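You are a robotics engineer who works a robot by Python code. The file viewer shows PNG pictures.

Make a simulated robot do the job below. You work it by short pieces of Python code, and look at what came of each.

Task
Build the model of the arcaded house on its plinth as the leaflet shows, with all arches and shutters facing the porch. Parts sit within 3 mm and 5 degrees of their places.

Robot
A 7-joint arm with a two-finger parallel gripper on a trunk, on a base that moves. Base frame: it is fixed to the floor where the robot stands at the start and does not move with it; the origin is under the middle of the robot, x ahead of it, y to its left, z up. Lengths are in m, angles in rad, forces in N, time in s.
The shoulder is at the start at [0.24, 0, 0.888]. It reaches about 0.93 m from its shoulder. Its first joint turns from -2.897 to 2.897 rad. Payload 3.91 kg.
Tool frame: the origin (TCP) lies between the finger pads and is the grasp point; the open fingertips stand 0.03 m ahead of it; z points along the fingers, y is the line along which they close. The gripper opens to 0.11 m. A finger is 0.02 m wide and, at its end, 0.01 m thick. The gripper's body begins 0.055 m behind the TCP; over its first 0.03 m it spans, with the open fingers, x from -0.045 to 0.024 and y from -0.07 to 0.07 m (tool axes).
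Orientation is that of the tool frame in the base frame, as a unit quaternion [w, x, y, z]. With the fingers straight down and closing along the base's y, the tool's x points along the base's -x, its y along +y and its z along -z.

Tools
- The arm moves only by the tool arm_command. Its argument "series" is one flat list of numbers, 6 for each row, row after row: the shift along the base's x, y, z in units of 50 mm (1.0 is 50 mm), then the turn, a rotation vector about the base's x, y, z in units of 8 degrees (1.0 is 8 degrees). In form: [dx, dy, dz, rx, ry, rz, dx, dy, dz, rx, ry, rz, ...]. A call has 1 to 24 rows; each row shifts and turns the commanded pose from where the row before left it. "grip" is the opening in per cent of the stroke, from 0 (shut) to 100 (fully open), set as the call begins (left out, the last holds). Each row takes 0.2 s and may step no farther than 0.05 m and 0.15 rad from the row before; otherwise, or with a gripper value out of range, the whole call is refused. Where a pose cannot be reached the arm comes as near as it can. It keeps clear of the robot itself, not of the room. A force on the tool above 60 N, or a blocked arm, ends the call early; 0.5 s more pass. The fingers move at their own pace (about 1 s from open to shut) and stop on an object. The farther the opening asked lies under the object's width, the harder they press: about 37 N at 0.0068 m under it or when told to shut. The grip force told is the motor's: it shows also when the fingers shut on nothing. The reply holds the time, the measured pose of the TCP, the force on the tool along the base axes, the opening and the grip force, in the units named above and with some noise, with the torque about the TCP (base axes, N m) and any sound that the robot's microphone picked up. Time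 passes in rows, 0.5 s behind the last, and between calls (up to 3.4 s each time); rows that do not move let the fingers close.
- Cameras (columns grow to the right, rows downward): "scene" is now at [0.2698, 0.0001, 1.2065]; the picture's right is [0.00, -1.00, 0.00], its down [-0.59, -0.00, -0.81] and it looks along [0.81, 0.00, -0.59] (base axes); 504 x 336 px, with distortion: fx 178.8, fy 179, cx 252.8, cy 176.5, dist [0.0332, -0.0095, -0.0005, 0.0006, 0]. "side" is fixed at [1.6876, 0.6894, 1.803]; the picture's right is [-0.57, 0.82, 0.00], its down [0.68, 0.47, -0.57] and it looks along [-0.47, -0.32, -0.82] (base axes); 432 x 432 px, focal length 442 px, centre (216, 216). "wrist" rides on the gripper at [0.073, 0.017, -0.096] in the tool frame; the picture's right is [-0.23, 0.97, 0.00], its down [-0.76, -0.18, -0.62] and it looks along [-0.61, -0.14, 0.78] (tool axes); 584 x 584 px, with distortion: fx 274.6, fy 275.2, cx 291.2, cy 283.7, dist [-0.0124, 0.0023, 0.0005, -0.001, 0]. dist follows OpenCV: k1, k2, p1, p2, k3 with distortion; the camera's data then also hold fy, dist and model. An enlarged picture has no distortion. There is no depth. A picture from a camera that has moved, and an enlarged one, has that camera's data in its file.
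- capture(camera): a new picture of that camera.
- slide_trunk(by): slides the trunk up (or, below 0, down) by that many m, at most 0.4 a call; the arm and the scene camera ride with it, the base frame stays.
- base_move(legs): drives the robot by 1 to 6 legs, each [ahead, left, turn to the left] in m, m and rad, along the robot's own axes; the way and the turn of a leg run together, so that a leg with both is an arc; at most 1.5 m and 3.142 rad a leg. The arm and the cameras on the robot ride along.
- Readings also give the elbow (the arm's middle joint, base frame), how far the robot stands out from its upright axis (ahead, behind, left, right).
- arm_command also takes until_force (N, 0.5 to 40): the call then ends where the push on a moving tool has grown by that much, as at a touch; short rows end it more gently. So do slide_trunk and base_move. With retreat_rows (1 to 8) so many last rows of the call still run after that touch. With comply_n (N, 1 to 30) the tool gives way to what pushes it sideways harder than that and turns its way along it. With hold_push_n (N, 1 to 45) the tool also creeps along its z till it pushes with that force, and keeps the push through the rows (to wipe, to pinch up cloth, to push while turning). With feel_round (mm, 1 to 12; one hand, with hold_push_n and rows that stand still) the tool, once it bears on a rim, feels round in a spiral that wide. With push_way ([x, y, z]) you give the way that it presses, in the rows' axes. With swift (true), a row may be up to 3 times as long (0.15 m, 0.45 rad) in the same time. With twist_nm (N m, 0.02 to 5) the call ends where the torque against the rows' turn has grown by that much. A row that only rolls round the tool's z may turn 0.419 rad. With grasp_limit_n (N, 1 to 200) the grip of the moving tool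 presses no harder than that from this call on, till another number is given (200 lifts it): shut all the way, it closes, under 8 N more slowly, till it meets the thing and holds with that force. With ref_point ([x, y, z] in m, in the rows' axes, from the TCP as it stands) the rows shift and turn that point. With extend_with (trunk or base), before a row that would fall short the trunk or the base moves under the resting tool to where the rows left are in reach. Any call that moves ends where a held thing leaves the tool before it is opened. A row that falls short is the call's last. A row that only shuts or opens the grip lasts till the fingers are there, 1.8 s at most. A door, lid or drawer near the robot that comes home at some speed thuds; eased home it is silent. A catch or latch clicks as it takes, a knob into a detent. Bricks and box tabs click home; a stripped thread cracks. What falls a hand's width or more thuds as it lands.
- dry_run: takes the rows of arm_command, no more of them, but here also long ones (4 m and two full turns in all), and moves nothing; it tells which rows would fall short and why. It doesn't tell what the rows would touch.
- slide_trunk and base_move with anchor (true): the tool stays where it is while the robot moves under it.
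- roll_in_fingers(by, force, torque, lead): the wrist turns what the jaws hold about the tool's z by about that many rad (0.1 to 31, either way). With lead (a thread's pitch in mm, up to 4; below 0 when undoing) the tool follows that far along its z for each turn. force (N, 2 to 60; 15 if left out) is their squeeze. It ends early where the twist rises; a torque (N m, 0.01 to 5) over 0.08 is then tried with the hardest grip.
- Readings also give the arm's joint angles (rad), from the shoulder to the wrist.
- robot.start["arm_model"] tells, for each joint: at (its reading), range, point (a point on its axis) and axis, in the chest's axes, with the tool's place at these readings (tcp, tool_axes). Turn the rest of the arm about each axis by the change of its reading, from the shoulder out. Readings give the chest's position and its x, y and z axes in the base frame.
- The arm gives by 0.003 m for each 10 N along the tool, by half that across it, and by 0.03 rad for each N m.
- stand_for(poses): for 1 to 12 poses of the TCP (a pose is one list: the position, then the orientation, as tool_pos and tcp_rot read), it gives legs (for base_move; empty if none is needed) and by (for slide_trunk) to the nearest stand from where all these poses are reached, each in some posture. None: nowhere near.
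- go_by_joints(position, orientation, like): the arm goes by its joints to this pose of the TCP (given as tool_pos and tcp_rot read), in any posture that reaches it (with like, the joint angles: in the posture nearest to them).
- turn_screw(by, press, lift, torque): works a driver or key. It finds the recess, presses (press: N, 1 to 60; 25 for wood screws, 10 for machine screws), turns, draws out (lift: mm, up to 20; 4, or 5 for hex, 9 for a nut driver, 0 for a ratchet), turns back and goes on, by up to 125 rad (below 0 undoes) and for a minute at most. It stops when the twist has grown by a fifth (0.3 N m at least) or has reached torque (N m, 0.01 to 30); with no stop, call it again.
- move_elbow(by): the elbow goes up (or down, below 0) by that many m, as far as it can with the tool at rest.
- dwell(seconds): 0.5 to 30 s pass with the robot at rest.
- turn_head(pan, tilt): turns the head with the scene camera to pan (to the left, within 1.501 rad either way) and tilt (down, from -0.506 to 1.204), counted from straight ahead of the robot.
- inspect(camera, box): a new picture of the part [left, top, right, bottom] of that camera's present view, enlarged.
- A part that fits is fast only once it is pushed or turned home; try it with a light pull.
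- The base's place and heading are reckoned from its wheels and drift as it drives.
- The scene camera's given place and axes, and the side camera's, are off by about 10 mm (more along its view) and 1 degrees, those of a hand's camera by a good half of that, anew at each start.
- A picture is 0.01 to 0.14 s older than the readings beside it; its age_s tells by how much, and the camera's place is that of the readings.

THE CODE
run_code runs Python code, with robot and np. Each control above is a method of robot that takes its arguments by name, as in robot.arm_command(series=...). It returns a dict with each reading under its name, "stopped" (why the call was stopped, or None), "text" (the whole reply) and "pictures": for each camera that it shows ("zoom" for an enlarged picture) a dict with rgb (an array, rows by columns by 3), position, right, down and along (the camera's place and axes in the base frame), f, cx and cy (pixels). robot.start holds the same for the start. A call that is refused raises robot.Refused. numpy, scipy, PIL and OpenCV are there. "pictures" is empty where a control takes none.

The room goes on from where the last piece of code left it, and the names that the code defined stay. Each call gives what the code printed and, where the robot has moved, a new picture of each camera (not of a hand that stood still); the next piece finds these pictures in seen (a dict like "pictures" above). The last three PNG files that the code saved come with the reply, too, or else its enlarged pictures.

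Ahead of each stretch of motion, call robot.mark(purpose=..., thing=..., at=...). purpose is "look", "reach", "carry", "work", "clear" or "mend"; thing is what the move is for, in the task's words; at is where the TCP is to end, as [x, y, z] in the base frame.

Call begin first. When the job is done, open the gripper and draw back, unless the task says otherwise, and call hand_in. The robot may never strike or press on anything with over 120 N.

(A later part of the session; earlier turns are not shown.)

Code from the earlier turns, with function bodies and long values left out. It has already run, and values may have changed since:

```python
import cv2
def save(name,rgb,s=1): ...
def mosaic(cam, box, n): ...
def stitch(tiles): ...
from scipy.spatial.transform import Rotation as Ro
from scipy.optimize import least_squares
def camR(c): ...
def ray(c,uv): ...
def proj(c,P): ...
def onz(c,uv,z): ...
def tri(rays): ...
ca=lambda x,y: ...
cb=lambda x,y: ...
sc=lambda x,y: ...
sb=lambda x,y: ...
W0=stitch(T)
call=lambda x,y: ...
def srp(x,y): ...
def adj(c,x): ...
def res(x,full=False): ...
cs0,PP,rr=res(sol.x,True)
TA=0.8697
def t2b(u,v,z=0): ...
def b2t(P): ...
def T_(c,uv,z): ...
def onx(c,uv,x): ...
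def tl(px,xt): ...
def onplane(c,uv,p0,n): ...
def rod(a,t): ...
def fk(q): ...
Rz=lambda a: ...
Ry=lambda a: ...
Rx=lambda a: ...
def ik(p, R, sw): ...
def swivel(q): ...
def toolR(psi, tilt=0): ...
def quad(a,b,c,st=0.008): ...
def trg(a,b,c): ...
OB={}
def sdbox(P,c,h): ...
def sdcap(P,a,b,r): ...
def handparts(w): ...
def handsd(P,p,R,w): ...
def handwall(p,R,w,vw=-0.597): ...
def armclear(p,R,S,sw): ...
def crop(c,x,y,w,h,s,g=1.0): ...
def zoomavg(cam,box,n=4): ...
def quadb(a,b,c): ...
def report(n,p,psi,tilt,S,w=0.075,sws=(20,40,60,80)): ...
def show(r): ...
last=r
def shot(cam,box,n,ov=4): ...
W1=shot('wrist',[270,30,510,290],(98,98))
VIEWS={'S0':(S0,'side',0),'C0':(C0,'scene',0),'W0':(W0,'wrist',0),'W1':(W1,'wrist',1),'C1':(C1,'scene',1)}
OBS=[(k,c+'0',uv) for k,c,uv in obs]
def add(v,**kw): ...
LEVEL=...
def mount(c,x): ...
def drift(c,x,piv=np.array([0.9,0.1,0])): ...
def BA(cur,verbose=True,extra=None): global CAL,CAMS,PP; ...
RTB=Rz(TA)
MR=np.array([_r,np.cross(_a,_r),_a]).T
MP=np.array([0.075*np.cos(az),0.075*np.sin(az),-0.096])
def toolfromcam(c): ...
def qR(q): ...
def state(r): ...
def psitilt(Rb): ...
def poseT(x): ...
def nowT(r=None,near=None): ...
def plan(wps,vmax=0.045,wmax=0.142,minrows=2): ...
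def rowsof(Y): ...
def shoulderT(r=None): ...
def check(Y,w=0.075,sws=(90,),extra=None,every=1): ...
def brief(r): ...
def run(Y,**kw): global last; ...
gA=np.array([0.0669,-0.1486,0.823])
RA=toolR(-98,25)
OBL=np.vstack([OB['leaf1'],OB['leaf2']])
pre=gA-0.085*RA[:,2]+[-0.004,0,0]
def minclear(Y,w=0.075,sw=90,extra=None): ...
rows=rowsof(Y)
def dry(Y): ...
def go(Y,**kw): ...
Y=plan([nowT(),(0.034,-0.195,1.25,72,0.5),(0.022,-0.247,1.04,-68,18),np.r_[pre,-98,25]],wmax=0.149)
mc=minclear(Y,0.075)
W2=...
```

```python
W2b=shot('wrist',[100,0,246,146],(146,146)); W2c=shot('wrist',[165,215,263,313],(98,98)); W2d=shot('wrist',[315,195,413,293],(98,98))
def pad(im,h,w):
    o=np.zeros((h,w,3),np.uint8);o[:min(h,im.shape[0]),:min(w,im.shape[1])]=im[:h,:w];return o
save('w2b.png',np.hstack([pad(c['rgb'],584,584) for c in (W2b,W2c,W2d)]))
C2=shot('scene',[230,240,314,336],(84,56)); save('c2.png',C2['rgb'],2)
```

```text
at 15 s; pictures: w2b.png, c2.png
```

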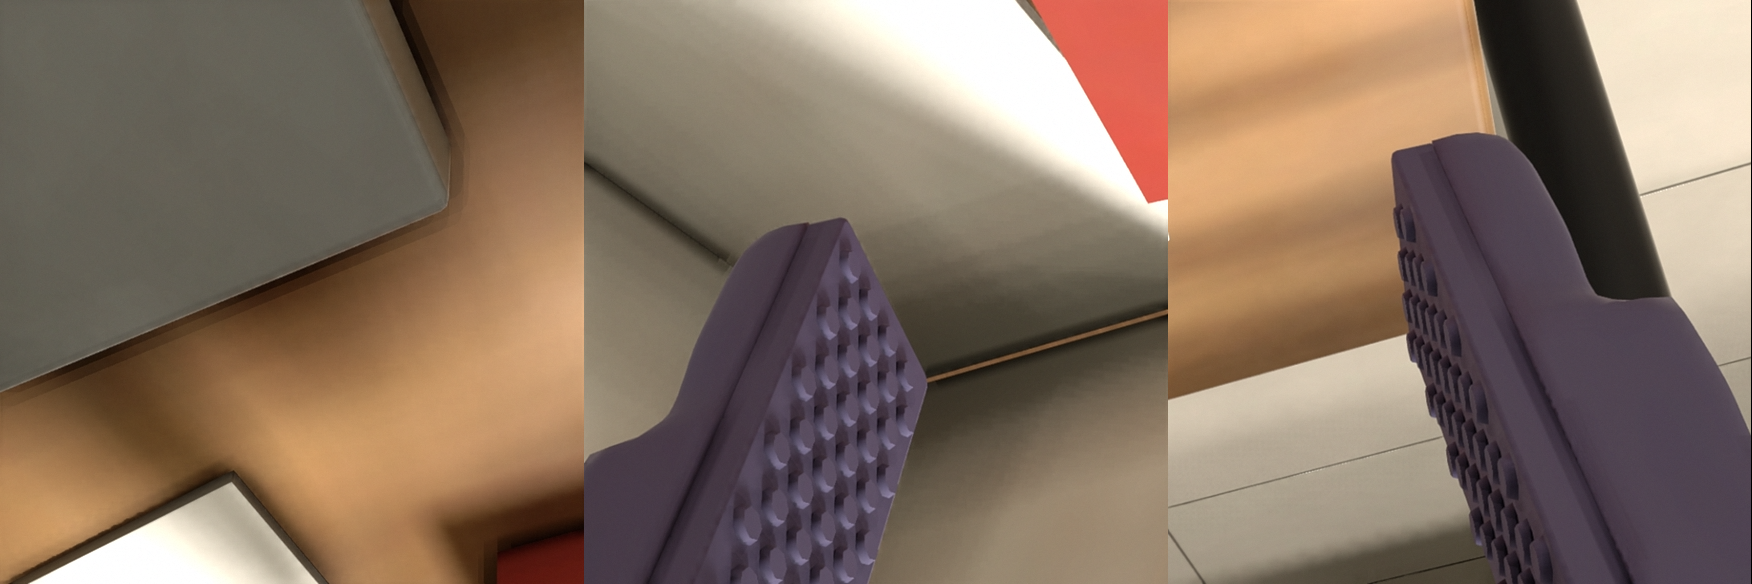

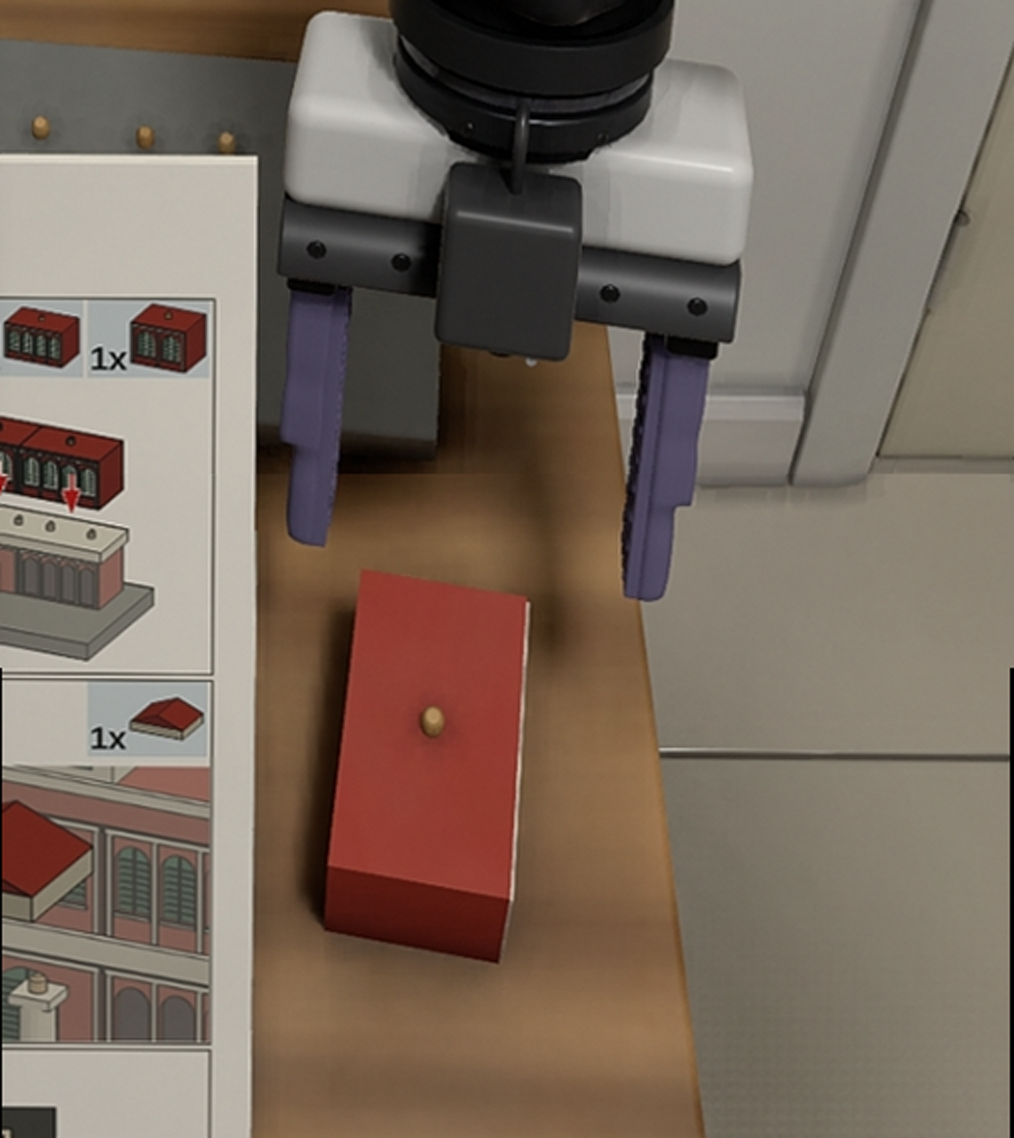

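```python
def conv(src,uv,dst): return ((uv[0]-src['cx'])/src['f']*dst['f']+dst['cx'],(uv[1]-src['cy'])/src['f']*dst['f']+dst['cy'])
VIEWS['W2']=(W2,'wrist',1); VIEWS['C2']=(C2,'scene',1)
add('W2',Ab2=(299,310),Ab1=(441,559),Af2=(598,237),Af1=(659,513),A=(506,438),Ab2b=(300,116),Af2b=(567,47),plc4=conv(W2b,(447,205),W2),foot=conv(W2b,(233,478),W2))
h=lambda x,y:(x/2,y/2)
add('C2',Ab2=h(361,570),Af2=h(526,597),Af1=h(509,898),Ab1=h(328,865),A=h(432,720),Ab1b=h(325,929),Af1b=h(498,963),L0=h(257,156),p1=h(227,143),p2=h(145,136),p3=h(40,127))
add('C0',Af1=ca(331,668),Ab1b=ca(268,684)); add('S0',Ab2b=(772,216),Af2=(763,98)); add('W1',Af2=(117,535))
LEVEL[8]+=['Af1','Af2']; LEVEL[1]=['T1','T2','Ab2b','Af2b','Ab1b','Af1b']
def toolcam(c,x):
    R=MR@Ro.from_rotvec(x[3:6]).as_matrix()
    return dict(position=MP+MR@x[:3],right=R[:,0],down=R[:,1],along=R[:,2],f=c['f'],cx=c['cx'],cy=c['cy'])
FING=[(W2c,(846-584,219),1,-0.0374),(W2c,(927-584,381),-1,-0.0374),(W2d,(1393-1168,153),1,0.0374),(W0,(385,470),1,0.055),(W1,(709,1113),1,0.055)]
def extra(M,P):
    def rs(g): return np.concatenate([(proj(toolcam(c,M['wrist']),[sx*g[0],y+np.sign(y)*g[1],g[2]])[0]-uv)/2 for c,uv,sx,y in FING]+[(g-[0.01,0.0005,0.03])/[0.001,0.0007,0.001]])
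    g=np.array([0.01,0,0.03])
    for it in range(2):
        r0=rs(g);J=np.array([(rs(g+1e-5*e)-r0)/1e-5 for e in np.eye(3)]).T; g=g-np.linalg.lstsq(J,r0,rcond=None)[0]
    extra.g=g; return rs(g)
s=BA(1,extra=extra); print(extra(CAL,PP),extra.g)
for k in PP:
    if k[0] in 'ApqT': print(k,b2t(PP[k]),end='; ')
```

```text
cost 250.36525276771934 wrist [ 0.004  -0.0015 -0.0037 -0.0011  0.0031  0.0065] sd [0.0005 0.0016 0.0024 0.0027 0.0034 0.0022]
scene [ 0.0068 -0.0021 -0.0005  0.0102  0.0085 -0.0084] drift [ 0.0027  0.004  -0.0001] grid [0.6424 0.056  0.8737 0.4013]
S0 rms 1.23 [('T2', 5.6)] [-0.      0.     -0.      0.0001 -0.0002  0.0003]
C0 rms 6.0 [('T2', 10.7), ('Lb', 16.5), ('fa1', 15.3), ('fa2', 13.6), ('fa3', 12.7), ('fa4', 14.8), ('L0', 3.6), ('Ab1b', 6.0)] [-0.001  -0.0002  0.0007  0.0003 -0.0024  0.0025]
W0 rms 5.32 [('A', 13.5)] [ 0.0003  0.      0.0002  0.001  -0.0002 -0.0115]
W1 rms 1.09 [] [-0.0031  0.0001  0.     -0.0007  0.0016  0.0038]
C1 rms 1.15 [] [-0.0002 -0.0003 -0.0004 -0.0011 -0.      0.0011]
W2 rms 0.35 [] [-0.0048  0.0022  0.0004  0.0013  0.0011  0.0004]
C2 rms 25.32 [('p1', 50.2), ('p2', 37.6), ('p3', 49.7)] [ 0.0012 -0.0002 -0.0003  0.0003  0.0009 -0.0058]
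[ 0.0606 -0.3196 -0.0534 -0.4737 -0.9449 -0.0325  0.2038  0.3575  0.7585 -0.3429 -0.5635  0.5375 -2.285 ] [0.0094 0.0009 0.0277]
A [ 0.0669 -0.1433  0.831 ]; Ab1 [ 0.0945 -0.1119  0.8279]; Ab1b [ 0.0943 -0.1119  0.7838]; Ab2 [ 0.0845 -0.1805  0.8279]; Ab2b [ 0.0843 -0.1811  0.7838]; Af1 [ 0.0495 -0.105   0.8277]; Af2 [ 0.0392 -0.174   0.8281]; T1 [ 0.0038 -0.581   0.7833]; T2 [0.0034 0.0028 0.7834]; p1 [ 0.0901 -0.3215  0.8028]; p2 [ 0.1262 -0.3243  0.803 ]; p3 [ 0.1535 -0.3266  0.8029]; p4 [ 0.1887 -0.3293  0.8029]; p5 [ 0.2162 -0.3314  0.8029]; p6 [ 0.2517 -0.3343  0.8028]; plc [ 0.0499 -0.3524  0.7987]; plc2 [ 0.2858 -0.3718  0.7988]; plc3 [ 0.2962 -0.2493  0.7989]; plc4 [ 0.06   -0.2302  0.7985]; q1 [ 0.1567 -0.2728  0.8028]; q2 [ 0.1942 -0.2755  0.8028];
at 15 s; pictures: none, as the robot has not moved
```

```python
OBS[:]=[o for o in OBS if not(o[1]=='C2' and o[0] in('p1','p2','p3'))]
add('C2',p2=h(227,143),p3=h(145,136),p4=h(40,127))
s=BA(1,extra=extra); print(extra(CAL,PP),extra.g)
for k in PP:
    if k[0] in 'ApqT': print(k,b2t(PP[k]),end='; ')
```

```text
cost 57.519820202327224 wrist [ 0.0038 -0.0036 -0.0021 -0.004   0.0039  0.0073] sd [0.0004 0.0008 0.0014 0.0025 0.0027 0.002 ]
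scene [ 0.0051 -0.0016  0.0033  0.0122  0.0078 -0.0062] drift [ 0.0042  0.0005 -0.0033] grid [0.6462 0.0576 0.8691 0.4017]
S0 rms 1.07 [('T2', 4.4)] [ 0.      0.     -0.      0.0001 -0.0001  0.    ]
C0 rms 1.87 [('fa2', 3.7), ('fa3', 4.5), ('Ab1b', 6.9)] [-0.0005  0.      0.0002 -0.0001 -0.0004  0.0025]
W0 rms 3.4 [('A', 8.7)] [ 0.0001 -0.     -0.      0.0001  0.0002 -0.0011]
W1 rms 0.8 [] [ 0.0017 -0.      0.0002 -0.0005  0.0025  0.0006]
C1 rms 1.04 [] [ 0.0004 -0.0002 -0.0004 -0.0002  0.0003 -0.0015]
W2 rms 0.48 [] [ 0.001   0.0004 -0.0003  0.     -0.0005 -0.0008]
C2 rms 0.59 [] [ 0.     -0.0001  0.0003 -0.0002  0.0002 -0.0011]
[ 0.1703 -0.0831  0.3557  0.0467 -0.6035  0.0422  0.1872  0.4424  0.7337 -0.216  -0.472   0.7441  0.5   ] [0.0095 0.001  0.0305]
A [ 0.0697 -0.1477  0.8271]; Ab1 [ 0.0974 -0.1163  0.8241]; Ab1b [ 0.0978 -0.1168  0.7788]; Ab2 [ 0.0873 -0.1851  0.8241]; Ab2b [ 0.0874 -0.1853  0.7791]; Af1 [ 0.0523 -0.1094  0.824 ]; Af2 [ 0.0419 -0.1785  0.8242]; T1 [ 0.0048 -0.587   0.7785]; T2 [0.0039 0.0014 0.7781]; p1 [ 0.0922 -0.3266  0.7983]; p2 [ 0.1283 -0.3296  0.7984]; p3 [ 0.1558 -0.332   0.7984]; p4 [ 0.1916 -0.335   0.7984]; p5 [ 0.2191 -0.3373  0.7984]; p6 [ 0.2547 -0.3404  0.7983]; plc [ 0.052  -0.3576  0.7943]; plc2 [ 0.2889 -0.3781  0.7944]; plc3 [ 0.2996 -0.2551  0.7944]; plc4 [ 0.0627 -0.2349  0.7943]; q1 [ 0.1594 -0.2781  0.7984]; q2 [ 0.1972 -0.281   0.7983];
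at 15 s; pictures: none, as the robot has not moved
```

```python
def wc(c): return mount(c,CAL['wrist'])
def toolT(c,near=None):
    p,R=toolfromcam(c); e=psitilt(R)
    if near is not None: e[0]=near+(e[0]-near+180)%360-180
    return np.r_[b2t(p),e]
def partpts(x,L): # x=(u,v,z,yaw deg[,pitch,roll]); part x along length, +y = front
    x=np.r_[x,np.zeros(6-len(x))]
    R=RTB@Ro.from_euler('ZYX',x[3:],degrees=True).as_matrix(); return t2b(*x[:3])+np.atleast_2d(L)@R.T
def fitpose(c,LU,x0,free=(0,1,2,3),prior=None,quiet=False):
    L=np.array([a for a,b in LU],float);U=np.array([b for a,b in LU],float); x0=np.r_[x0,np.zeros(6-len(x0))]; free=list(free)
    def f(y):
        x=x0.copy();x[free]=y; r=(proj(c,partpts(x,L))-U).ravel()
        if prior is not None: r=np.r_[r,(x-x0)/np.array(prior)]
        return r
    s=least_squares(f,x0[free],x_scale=np.array([.001]*3+[1]*3)[free]); x=x0.copy();x[free]=s.x
    if not quiet: print('fit',x,'res',np.round(s.fun[:2*len(L)],1))
    return x
BL,BD,BH=0.0695,0.0455,0.045
def corner(sx,sy,top=1,L=None,D=None,H=None): return (sx*(L or BL)/2,sy*(D or BD)/2,(H or BH)*top)
# A: front (+y) looks to -u, so its +x looks to +v
xA=fitpose(wc(W2),[(corner(-1,-1),(299,310)),(corner(1,-1),(441,559)),(corner(-1,1),(598,237)),(corner(1,1),(659,513)),(corner(-1,-1,0),(300,116)),(corner(-1,1,0),(567,47))],(0.069,-0.147,0.779,81.5))
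cur=toolT(W2,-98)
g=np.r_[b2t(partpts(xA,(-0.006,0.0005,0.0415))[0]),xA[3]-180,25,0]
Rg=toolR(g[3],25)
Y=plan([cur,np.r_[g[:3]-0.045*Rg[:,2],g[3:]],g],vmax=0.02)
print(cur,g,len(Y),minclear(Y,0.075,70))
go(Y)
Wg=shot('wrist',[150,110,434,394],(146,146)); save('wg.png',Wg['rgb']); print(toolT(Wg,-98))
```

```text
fit [ 0.0685 -0.1472  0.78   81.4492  0.      0.    ] res [ 1.1  0.2 -0.3  0.4 -0.7  0.8 -0.4  1.2  1.9 -0.2 -1.7 -2.1]
[  0.0566  -0.1832   0.9    -98.1401  24.8308   0.1031] [  0.0671  -0.153    0.8215 -98.5508  25.       0.    ] 7 [ 33. 261.  44.]
stopped: None | t 16.1 T [  0.0694  -0.1541   0.8232 -98.7101  24.8632  -0.008 ] F [0.0, -0.2, 0.0] tq [-0.01, 0.01, -0.02] w 0.0748 0.0 
 q [ 1.168  1.695 -2.068  2.168 -1.34   1.293  1.016] sw 69 shoulder [0.1201 0.1269 1.1526]
  > joints allow a turn about the tool's z of: [2.269, -4.014]
[  0.0682  -0.1539   0.8228 -98.5305  24.9686   0.1402]
at 16 s; pictures: scene, wrist, side, wg.png
```

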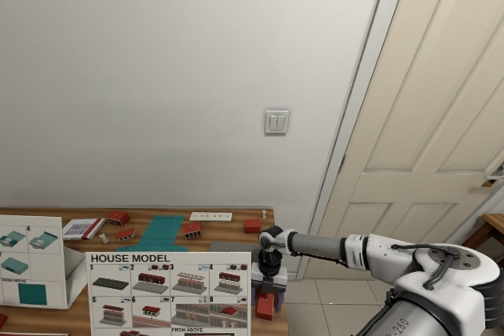

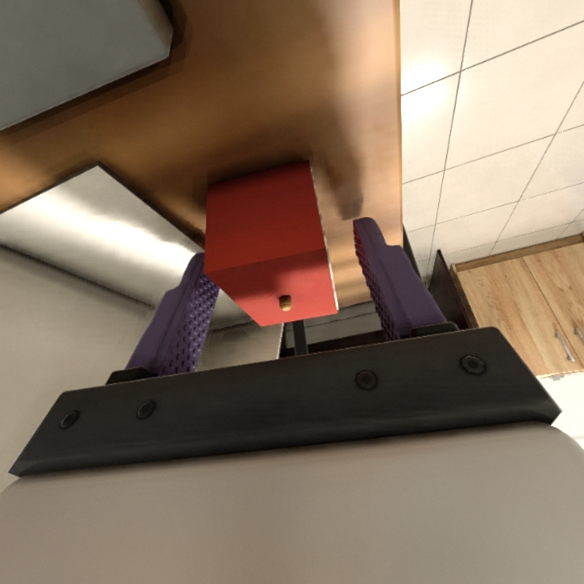

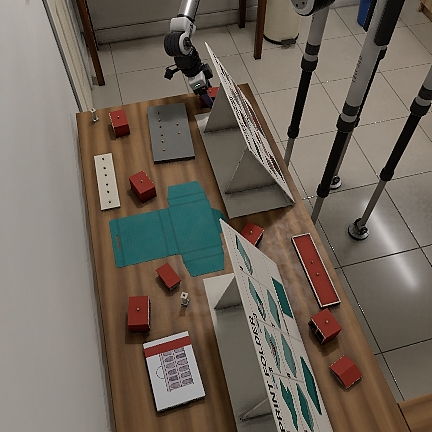

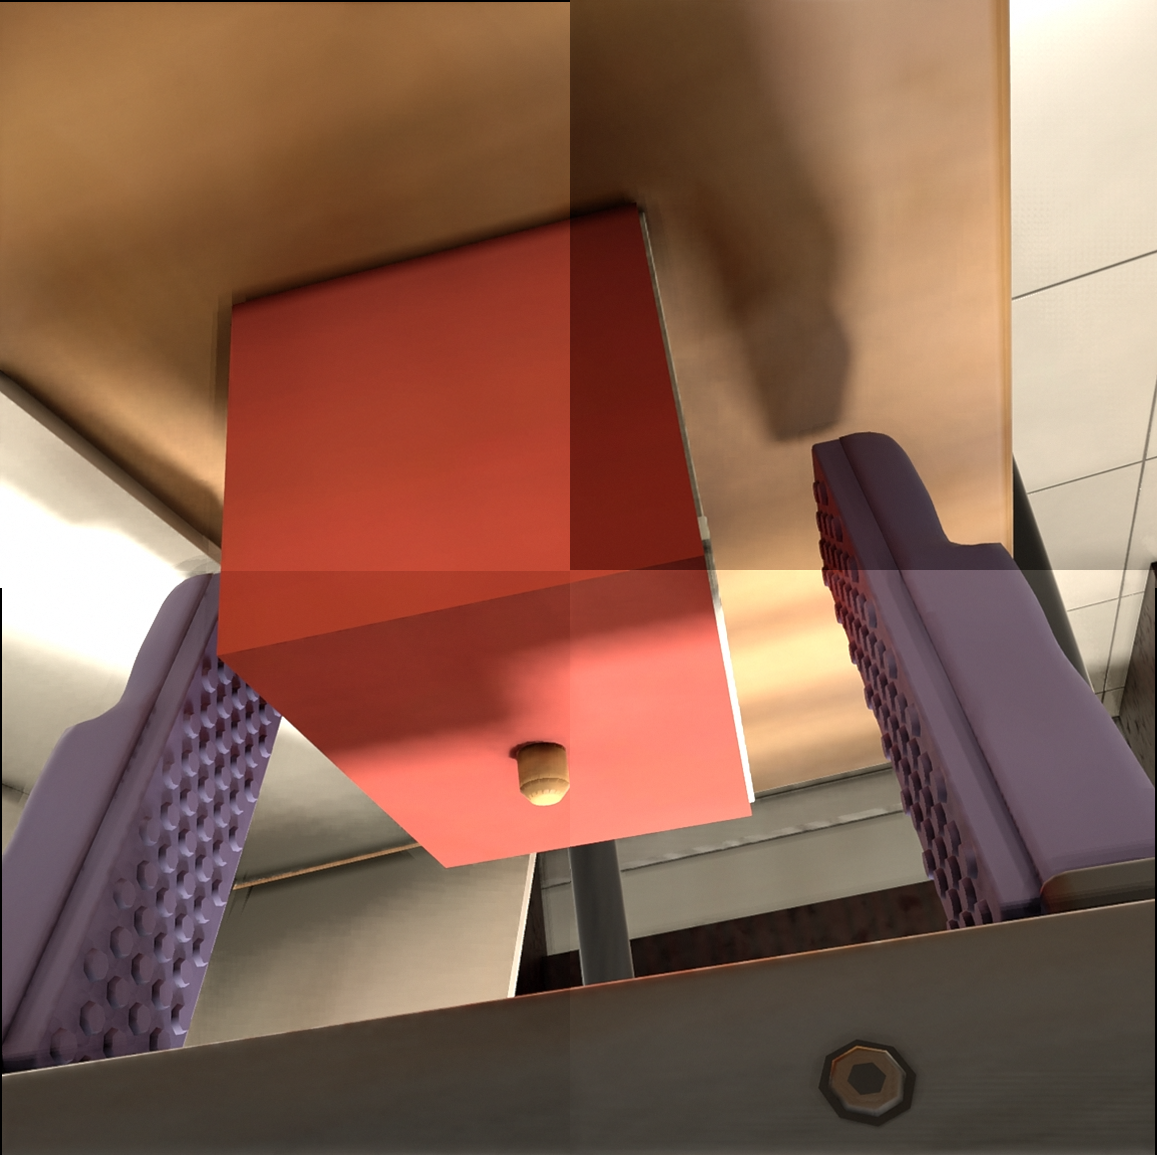

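```python
LU=[(corner(-1,-1),(218,655)),(corner(1,-1),(446,867)),(corner(-1,1),(705,555)),(corner(1,1),(752,815)),(corner(-1,-1,0),(233,304)),(corner(-1,1,0),(638,205))]
xA2=fitpose(wc(Wg),LU,xA); fitpose(wc(Wg),LU,xA,free=range(6))
def inhand(c,x):
    p,R=toolfromcam(c); x=np.r_[x,np.zeros(6-len(x))]
    Rp=RTB@Ro.from_euler('ZYX',x[3:],degrees=True).as_matrix(); return R.T@(t2b(*x[:3])-p),R.T@Rp
print(inhand(Wg,xA2))
def grip(g,n=1,**kw):
    global last
    last=robot.arm_command(series=[0.0]*6*n,grip=g,**kw); brief(last); return last
grip(0)
Wh=shot('wrist',[150,110,434,394],(146,146)); save('wh.png',Wh['rgb']); print(toolT(Wh,-98))
```

```text
fit [ 0.0695 -0.1471  0.7796 81.3892  0.      0.    ] res [ 1.2 -0.   0.4  1.  -0.8  1.1 -1.2  1.6  2.1 -0.6 -1.8 -2.6]
fit [ 0.0695 -0.1471  0.7796 81.3583  0.0351 -0.0606] res [ 1.5  0.3  0.3  1.  -0.5  1.1 -1.4  1.3  1.8 -0.5 -2.  -2.7]
(array([ 0.012 , -0.0001,  0.0421]), array([[-0.9065, -0.0013, -0.4221],
       [-0.0004,  1.    , -0.0022],
       [ 0.4221, -0.0019, -0.9065]]))
stopped: None | t 17.5 T [  0.0693  -0.1542   0.8228 -98.7101  24.8632  -0.008 ] F [-0.6, -0.3, 0.3] tq [-0.01, -0.01, -0.02] w 0.0451 37.1 
 q [ 1.168  1.695 -2.068  2.168 -1.342  1.292  1.016] sw 69 shoulder [0.1201 0.1269 1.1526]
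  > mean force: [-0.11, -0.06, -0.07]
  > joints allow a turn about the tool's z of: [2.269, -4.014]
[  0.0681  -0.1539   0.8225 -98.5366  24.8967   0.1369]
at 18 s; pictures: scene, wrist, side, wh.png
```

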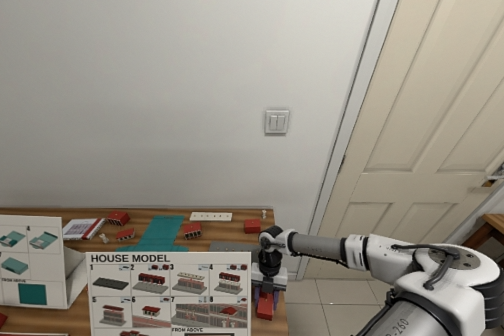

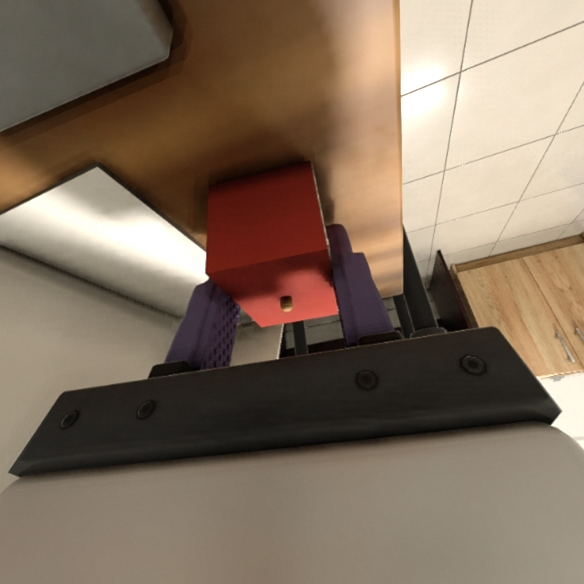

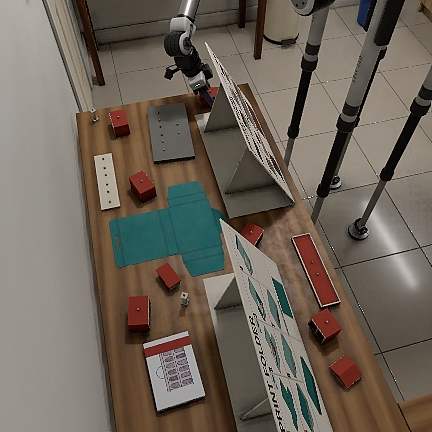

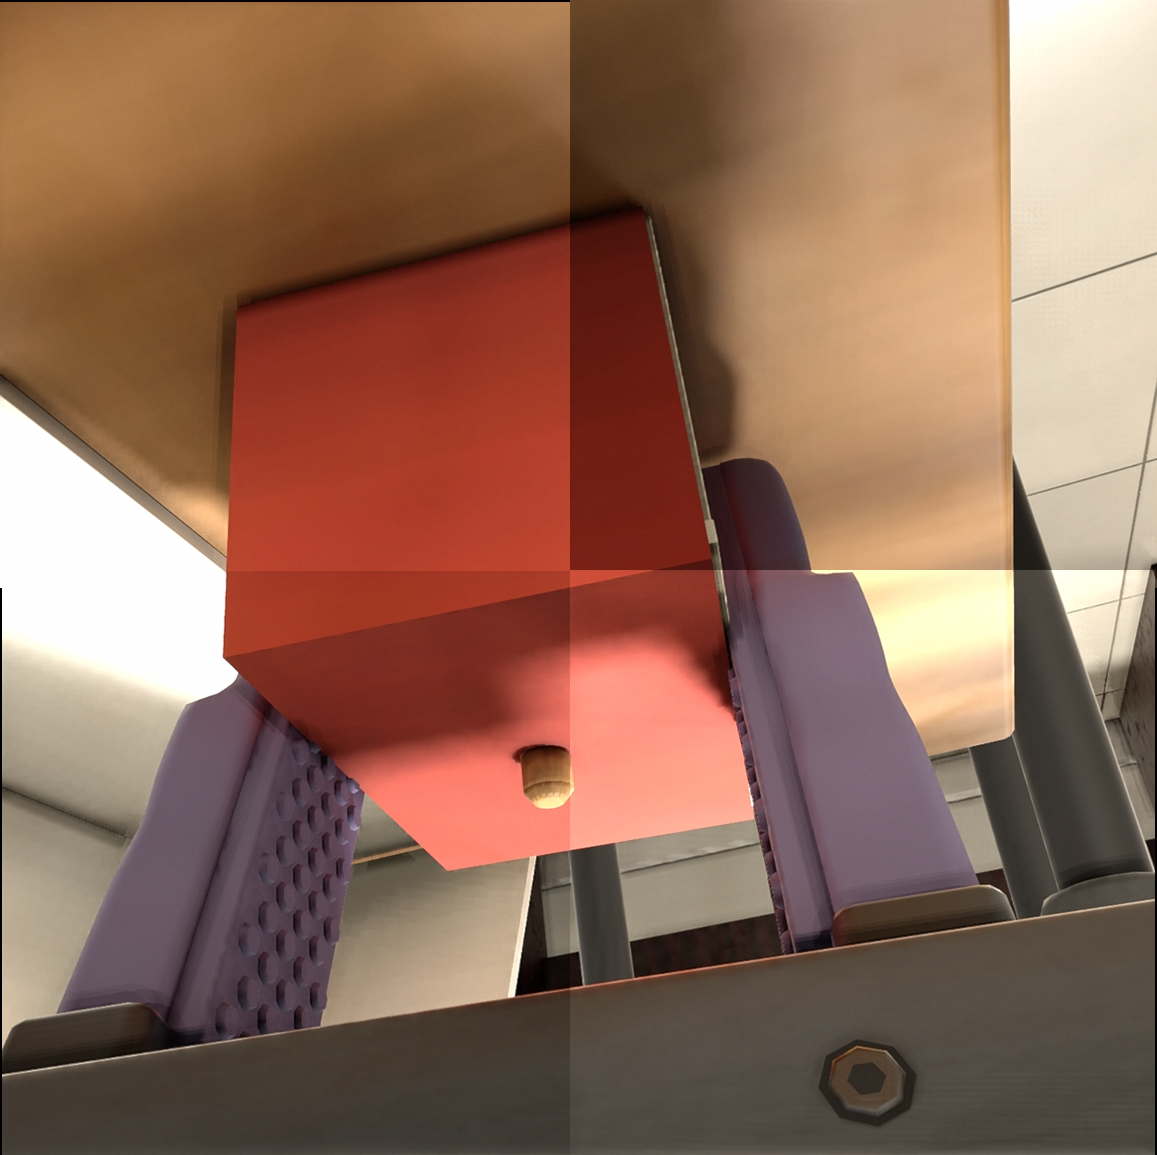

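```python
LUh=[(corner(-1,-1),(224,658)),(corner(1,-1),(450,870)),(corner(-1,1),(711,559)),(corner(-1,-1,0),(238,307)),(corner(-1,1,0),(644,207))]
xh=fitpose(wc(Wh),LUh,xA2,free=range(6)); HELD=inhand(Wh,xh); print(HELD)
def toolfor(xp,held,near):
    xp=np.r_[xp,np.zeros(6-len(xp))]
    Rp=RTB@Ro.from_euler('ZYX',xp[3:],degrees=True).as_matrix(); R=Rp@held[1].T; p=t2b(*xp[:3])-R@held[0]
    e=psitilt(R); e[0]=near+(e[0]-near+180)%360-180; return np.r_[b2t(p),e]
slot1=np.r_[(b2t(PP['p1'])+b2t(PP['p2']))[:2]/2,0.795,-4.85]
hov=toolfor(slot1+[0,0,0.036,0],HELD,-185); cur=toolT(Wh,-98)
Y=plan([cur,cur+[-0.003,-0.018,0.045,0,0,0],(0.075,-0.27,0.888,-150,25),hov])
print(hov,len(Y),minclear(Y,0.046,70))
robot.mark(purpose='carry',thing='first arcade block',at=poseT(toolfor(slot1,HELD,-185))[0].tolist())
go(Y)
W3=shot('wrist',[90,20,516,340],(146,146)); save('w3.png',W3['rgb']); print(toolT(W3,-185))
```

```text
fit [ 0.0689 -0.1469  0.7797 81.3064 -0.024   0.0172] res [ 0.6  0.3 -0.6  1.1 -0.1  0.9  2.  -0.9 -2.1 -1.3]
(array([0.0116, 0.0003, 0.0418]), array([[-0.9072, -0.0026, -0.4206],
       [-0.0017,  1.    , -0.0025],
       [ 0.4206, -0.0015, -0.9072]]))
[   0.1033   -0.3278    0.8738 -184.685    24.8727    0.1558] 14 [ 38. 209.  43.]
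stopped: None | t 20.8 T [  0.1043  -0.3291   0.8738 175.5595  25.0503  -0.3009] F [0.0, 0.2, -0.2] tq [-0.03, -0.01, -0.01] w 0.0451 37.2 
 q [ 1.101  1.777 -1.993  1.916 -1.103  0.817  2.175] sw 66 shoulder [0.1204 0.1278 1.1588]
  > joints allow a turn about the tool's z of: [1.396, -5.236]
[   0.1036   -0.3286    0.8727 -184.4051   25.1049   -0.139 ]
at 21 s; pictures: scene, wrist, side, w3.png
```

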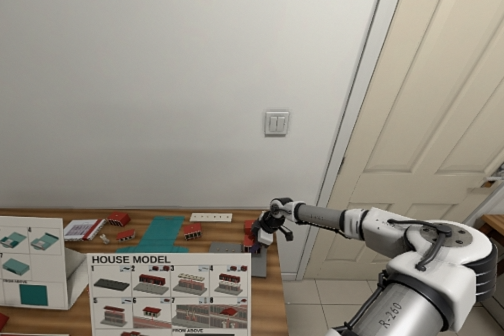

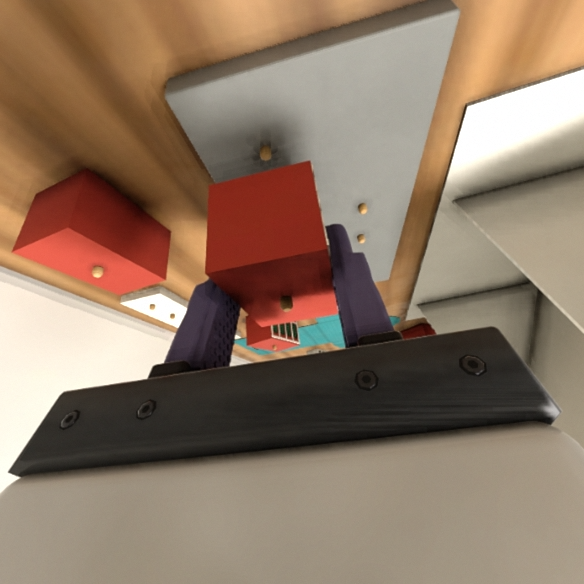

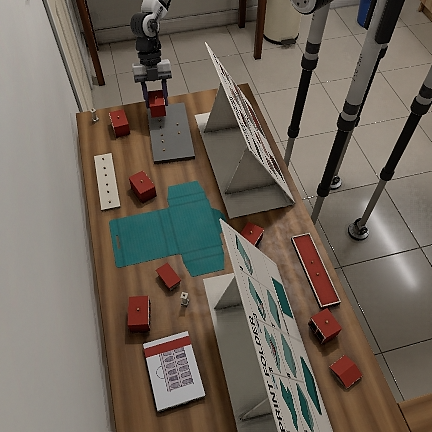

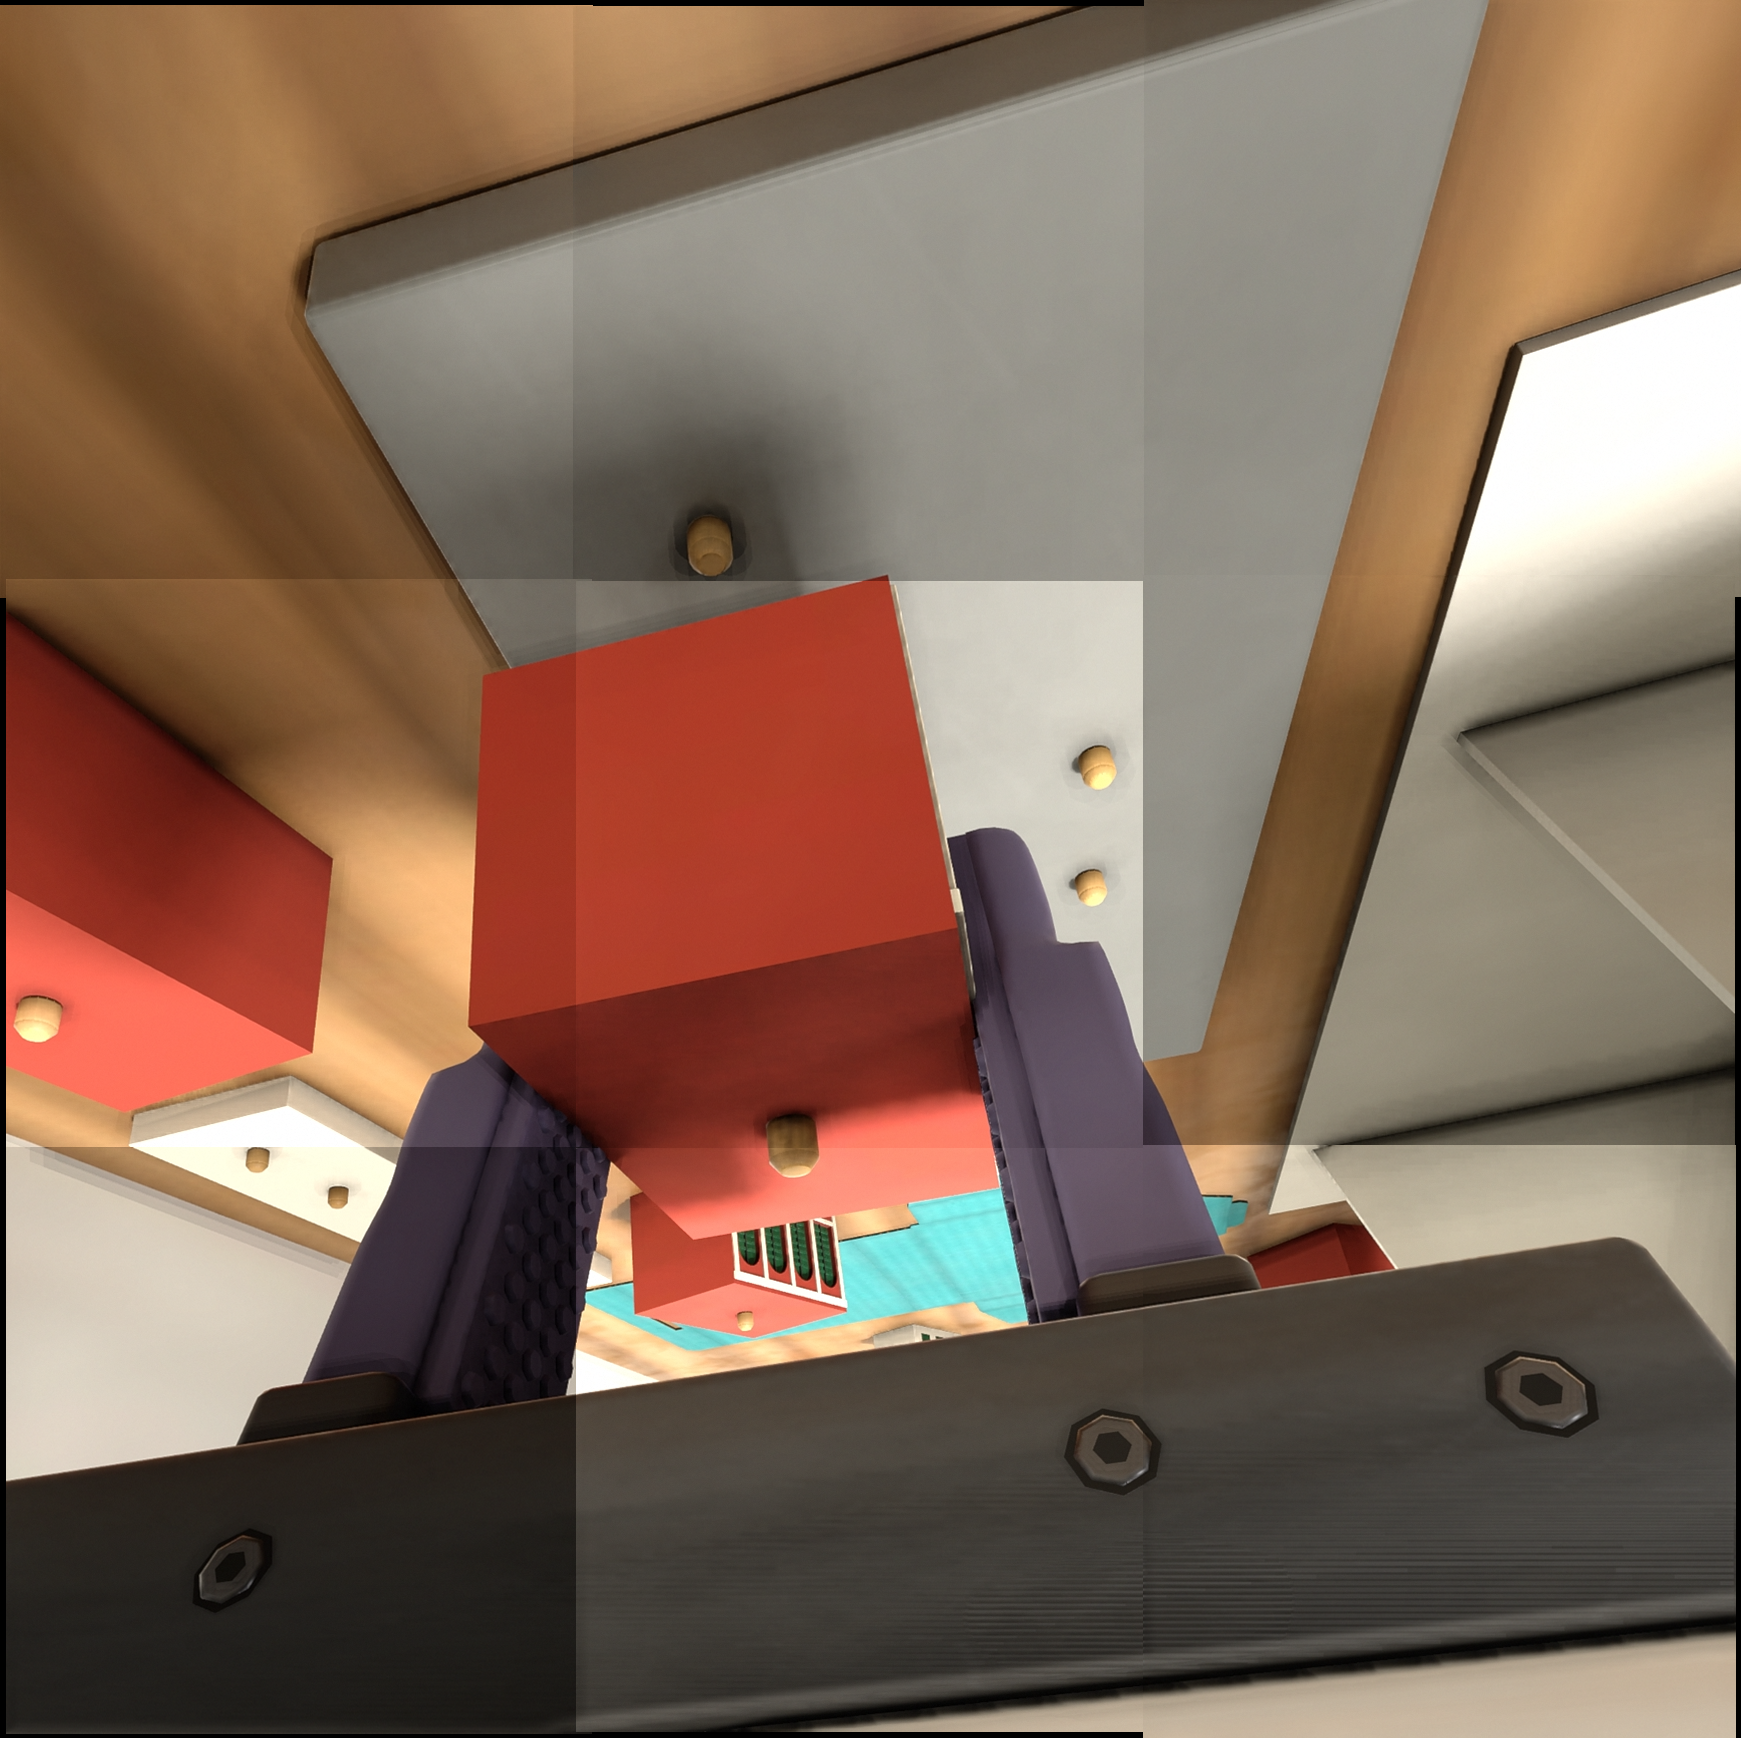

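```python
VIEWS['W3']=(W3,'wrist',1); VIEWS['Wg']=(Wg,'wrist',1)
add('W3',p1=(710,545),q1=(1098,767),q2=(1091,887),plc=(305,316),plc3=(1203,1050),B=(38,1018),Bb2=(312,1051),s1=(257,1160),s2=(338,1196),C=(745,1320),foot=(1523,353))
add('Wg',Ab2=(218,655),Ab1=(446,867),Af2=(705,555),Af1=(752,815),Ab2b=(233,304),Af2b=(638,205),A=(544,774))
OBS[:]=[o for o in OBS if not((o[1]=='C0' and o[0]=='Ab1b') or (o[1]=='W0' and o[0]=='A'))]
s=BA(1,extra=extra); print(extra.g)
d=lambda a,b:round(float(np.linalg.norm(PP[a]-PP[b])),5)
print('L',d('Ab1','Ab2'),d('Af1','Af2'),d('Bb1','Bb2'),'D',d('Ab1','Af1'),d('Ab2','Af2'),d('Bb1','Bf1'),'H',d('Ab2','Ab2b'),d('Af2','Af2b'),'peg',PP['A'][2]-PP['Ab1'][2])
c0=(PP['p3']+PP['p4'])/2; ax=PP['p6']-PP['p1']; ax[2]=0; ax/=np.linalg.norm(ax); Rp=np.array([ax,np.cross([0,0,1],ax),[0,0,1]]).T
PL={k:Rp.T@(PP[k]-c0) for k in ['p1','p2','p3','p4','p5','p6','q1','q2','plc','plc2','plc3','plc4']}
for k in PL: print(k,np.round(PL[k]*1e3,2),end='; ')
print(b2t(c0),np.degrees(np.arctan2(ax[1],ax[0])-TA),b2t(PP['T1']))
```

```text
cost 52.94939727985934 wrist [ 0.0038 -0.0034 -0.0026 -0.004   0.0038  0.008 ] sd [0.0004 0.0006 0.0007 0.0017 0.0023 0.0016]
scene [ 0.0055 -0.0011  0.0028  0.0132  0.0078 -0.0057] drift [ 0.0047 -0.0017 -0.0064] grid [0.6463 0.0575 0.867  0.402 ]
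S0 rms 1.33 [('T2', 6.6)] [ 0.     -0.     -0.      0.0001 -0.0001  0.0001]
C0 rms 1.63 [('T2', 3.6), ('fa2', 4.8), ('fa3', 5.7)] [-0.0002  0.0001 -0.0002 -0.0001 -0.0001  0.0055]
W0 rms 1.17 [] [-0.      0.      0.0001  0.0012  0.0008 -0.0033]
W1 rms 0.87 [] [-0.0002 -0.0001 -0.     -0.0009  0.0002  0.0001]
C1 rms 1.07 [] [ 0.0001 -0.0002 -0.0001  0.0001 -0.0002 -0.0024]
W2 rms 0.45 [] [ 0.0005  0.0004 -0.0003  0.0002 -0.0006 -0.0006]
C2 rms 0.42 [] [-0.0001 -0.0001  0.0003 -0.0005  0.0003 -0.0012]
W3 rms 0.55 [] [ 0.0001  0.      0.0003  0.0005 -0.001   0.    ]
Wg rms 0.32 [] [ 0.     -0.0002 -0.0002 -0.0003 -0.0001  0.0002]
[0.0095 0.0011 0.0302]
L 0.06957 0.06972 0.06972 D 0.04581 0.04595 0.04575 H 0.04536 0.04599 peg 0.0029138827987779115
p1 [-81.95   0.11  -0.06]; p2 [-45.66  -0.03   0.01]; p3 [-17.95  -0.03   0.01]; p4 [17.95  0.03 -0.01]; p5 [45.66  0.12  0.01]; p6 [81.51  0.11 -0.09]; q1 [-19.18  54.03  -0.18]; q2 [18.85 54.09 -0.31]; plc [-119.07  -34.92   -3.64]; plc2 [118.88 -34.56  -3.74]; plc3 [118.83  89.37  -3.64]; plc4 [-119.24   88.9    -3.79]; [ 0.1732 -0.3338  0.7984] -5.037445989209397 [ 0.0037 -0.5874  0.7785]
at 21 s; pictures: none, as the robot has not moved
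```

```python
BL,BD,BH=0.0697,0.0458,0.0455
PM={'p1':(-.0817,0,.0037),'p2':(-.04566,0,.0037),'p3':(-.01795,0,.0037),'p4':(.01795,0,.0037),'p5':(.04566,0,.0037),'p6':(.0817,0,.0037),'q1':(-.019,.05405,.0036),'q2':(.019,.05405,.0036),'plc':(-.119,-.0348,0),'plc2':(.119,-.0348,0),'plc3':(.119,.0891,0),'plc4':(-.119,.0891,0)}
XP=np.array([0.1732,-0.3338,0.7947,-5.0])
def fitpl(c,x0=None,free=(0,1,2,3),prior=None,**kw): return fitpose(wc(c),[(PM[k],v) for k,v in kw.items()],XP if x0 is None else x0,free,prior)
kw=dict(p1=(710,545),q1=(1098,767),q2=(1091,887),plc=(305,316),plc3=(1203,1050))
xp=fitpl(W3,**kw); fitpl(W3,free=range(6),**kw)
LUh=[(corner(-1,-1),(468,1026)),(corner(1,-1),(693,1239)),(corner(-1,1),(957,928)),(corner(-1,-1,0),(483,675)),(corner(-1,1,0),(888,575))]
xh=fitpose(wc(W3),LUh,slot1+[0,0,0.036,0],free=range(6)); HELD=inhand(W3,xh); print(HELD)
def slot(xp,lx,ly=0,lz=0): return np.r_[b2t(partpts(xp,(lx,ly,lz))[0]),xp[3]]
def rel(xp,xh):
    xp=np.r_[xp,np.zeros(6-len(xp))];R=Ro.from_euler('ZYX',xp[3:],degrees=True).as_matrix()
    return np.r_[R.T@(xh[:3]-xp[:3])*1e3,xh[3:]-xp[3:]]
print('held rel plinth',rel(xp,xh))
```

```text
fit [ 0.173  -0.3337  0.7941 -4.897   0.      0.    ] res [-1.6  1.1  0.3 -0.1  1.3  0.4  0.7 -0.7 -0.6 -0.8]
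fit [ 0.1729 -0.3337  0.7946 -4.9381 -0.2827 -0.5677] res [-1.2  0.9  0.2 -0.9  1.3  0.5  0.5 -0.4 -0.8 -0.1]
fit [ 0.111  -0.3291  0.8296 -4.6934 -0.3158  0.2164] res [ 1.2  0.7 -0.6  1.4 -0.8  0.6  1.6 -1.5 -1.5 -1.1]
(array([0.0116, 0.    , 0.0422]), array([[-0.9078, -0.0061, -0.4193],
       [-0.006 ,  1.    , -0.0015],
       [ 0.4193,  0.0011, -0.9079]]))
held rel plinth [-62.1521  -0.7375  35.4548   0.2036  -0.3158   0.2164]
at 21 s; pictures: none, as the robot has not moved
```

```python
cur=toolT(W3,-185); s1=slot(xp,-0.0637)
t1=toolfor(s1+[0,0,0.0105,0],HELD,-185)
Y=np.array([cur,np.r_[t1[:2],cur[2]-0.01,t1[3:]],t1+[0,0,0.004,0,0,0],t1]); print(t1)
go(Y)
W4=shot('wrist',[90,20,516,340],(146,146)); print(toolT(W4,-185))
def patches(c,pts,half=40,s=3,g=0.8,ncol=6):
    # crops around predicted pixels, with a cross at the prediction
    ims=[]
    for k,uv in pts.items():
        M=np.array([[s,0,half*s-uv[0]*s],[0,s,half*s-uv[1]*s]],float)
        im=cv2.warpAffine(c['rgb'],M,(2*half*s,2*half*s),flags=cv2.INTER_CUBIC)
        im=im.astype(float); im=(255*(im/max(np.percentile(im,99.5),60)).clip(0,1)**g).astype(np.uint8)
        m=half*s
        for a,b in [((m-14,m),(m-4,m)),((m+4,m),(m+14,m)),((m,m-14),(m,m-4)),((m,m+4),(m,m+14))]: cv2.line(im,a,b,(0,255,255),1)
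        cv2.putText(im,f'{k} {uv[0]:.0f},{uv[1]:.0f}',(3,14),0,0.45,(0,255,0),1); cv2.rectangle(im,(0,0),(2*m-1,2*m-1),(0,0,0),1); ims.append(im)
    while len(ims)%ncol: ims.append(np.zeros_like(ims[0]))
    return np.vstack([np.hstack(ims[i:i+ncol]) for i in range(0,len(ims),ncol)])
def heldpose(c,held):
    p,R=toolfromcam(c); return np.r_[b2t(p+R@held[0]),Ro.from_matrix(RTB.T@R@held[1]).as_euler('ZYX',degrees=True)]
save('w4.png',W4['rgb'])
```

```text
[   0.1024   -0.3276    0.8478 -184.5095   24.7879    0.0976]
stopped: None | t 21.7 T [  0.1034  -0.328    0.8477 175.288   24.6284   0.3526] F [0.5, 0.1, -1.8] tq [0.01, 0.0, 0.0] w 0.0451 36.9 
 q [ 1.091  1.74  -2.032  1.909 -1.166  0.78   2.199] sw 66 shoulder [0.1205 0.1277 1.1586]
  > joints allow a turn about the tool's z of: [1.571, -5.236]
[   0.1039   -0.3286    0.8485 -184.5866   24.6522    0.3289]
at 22 s; pictures: scene, wrist, side, w4.png
```

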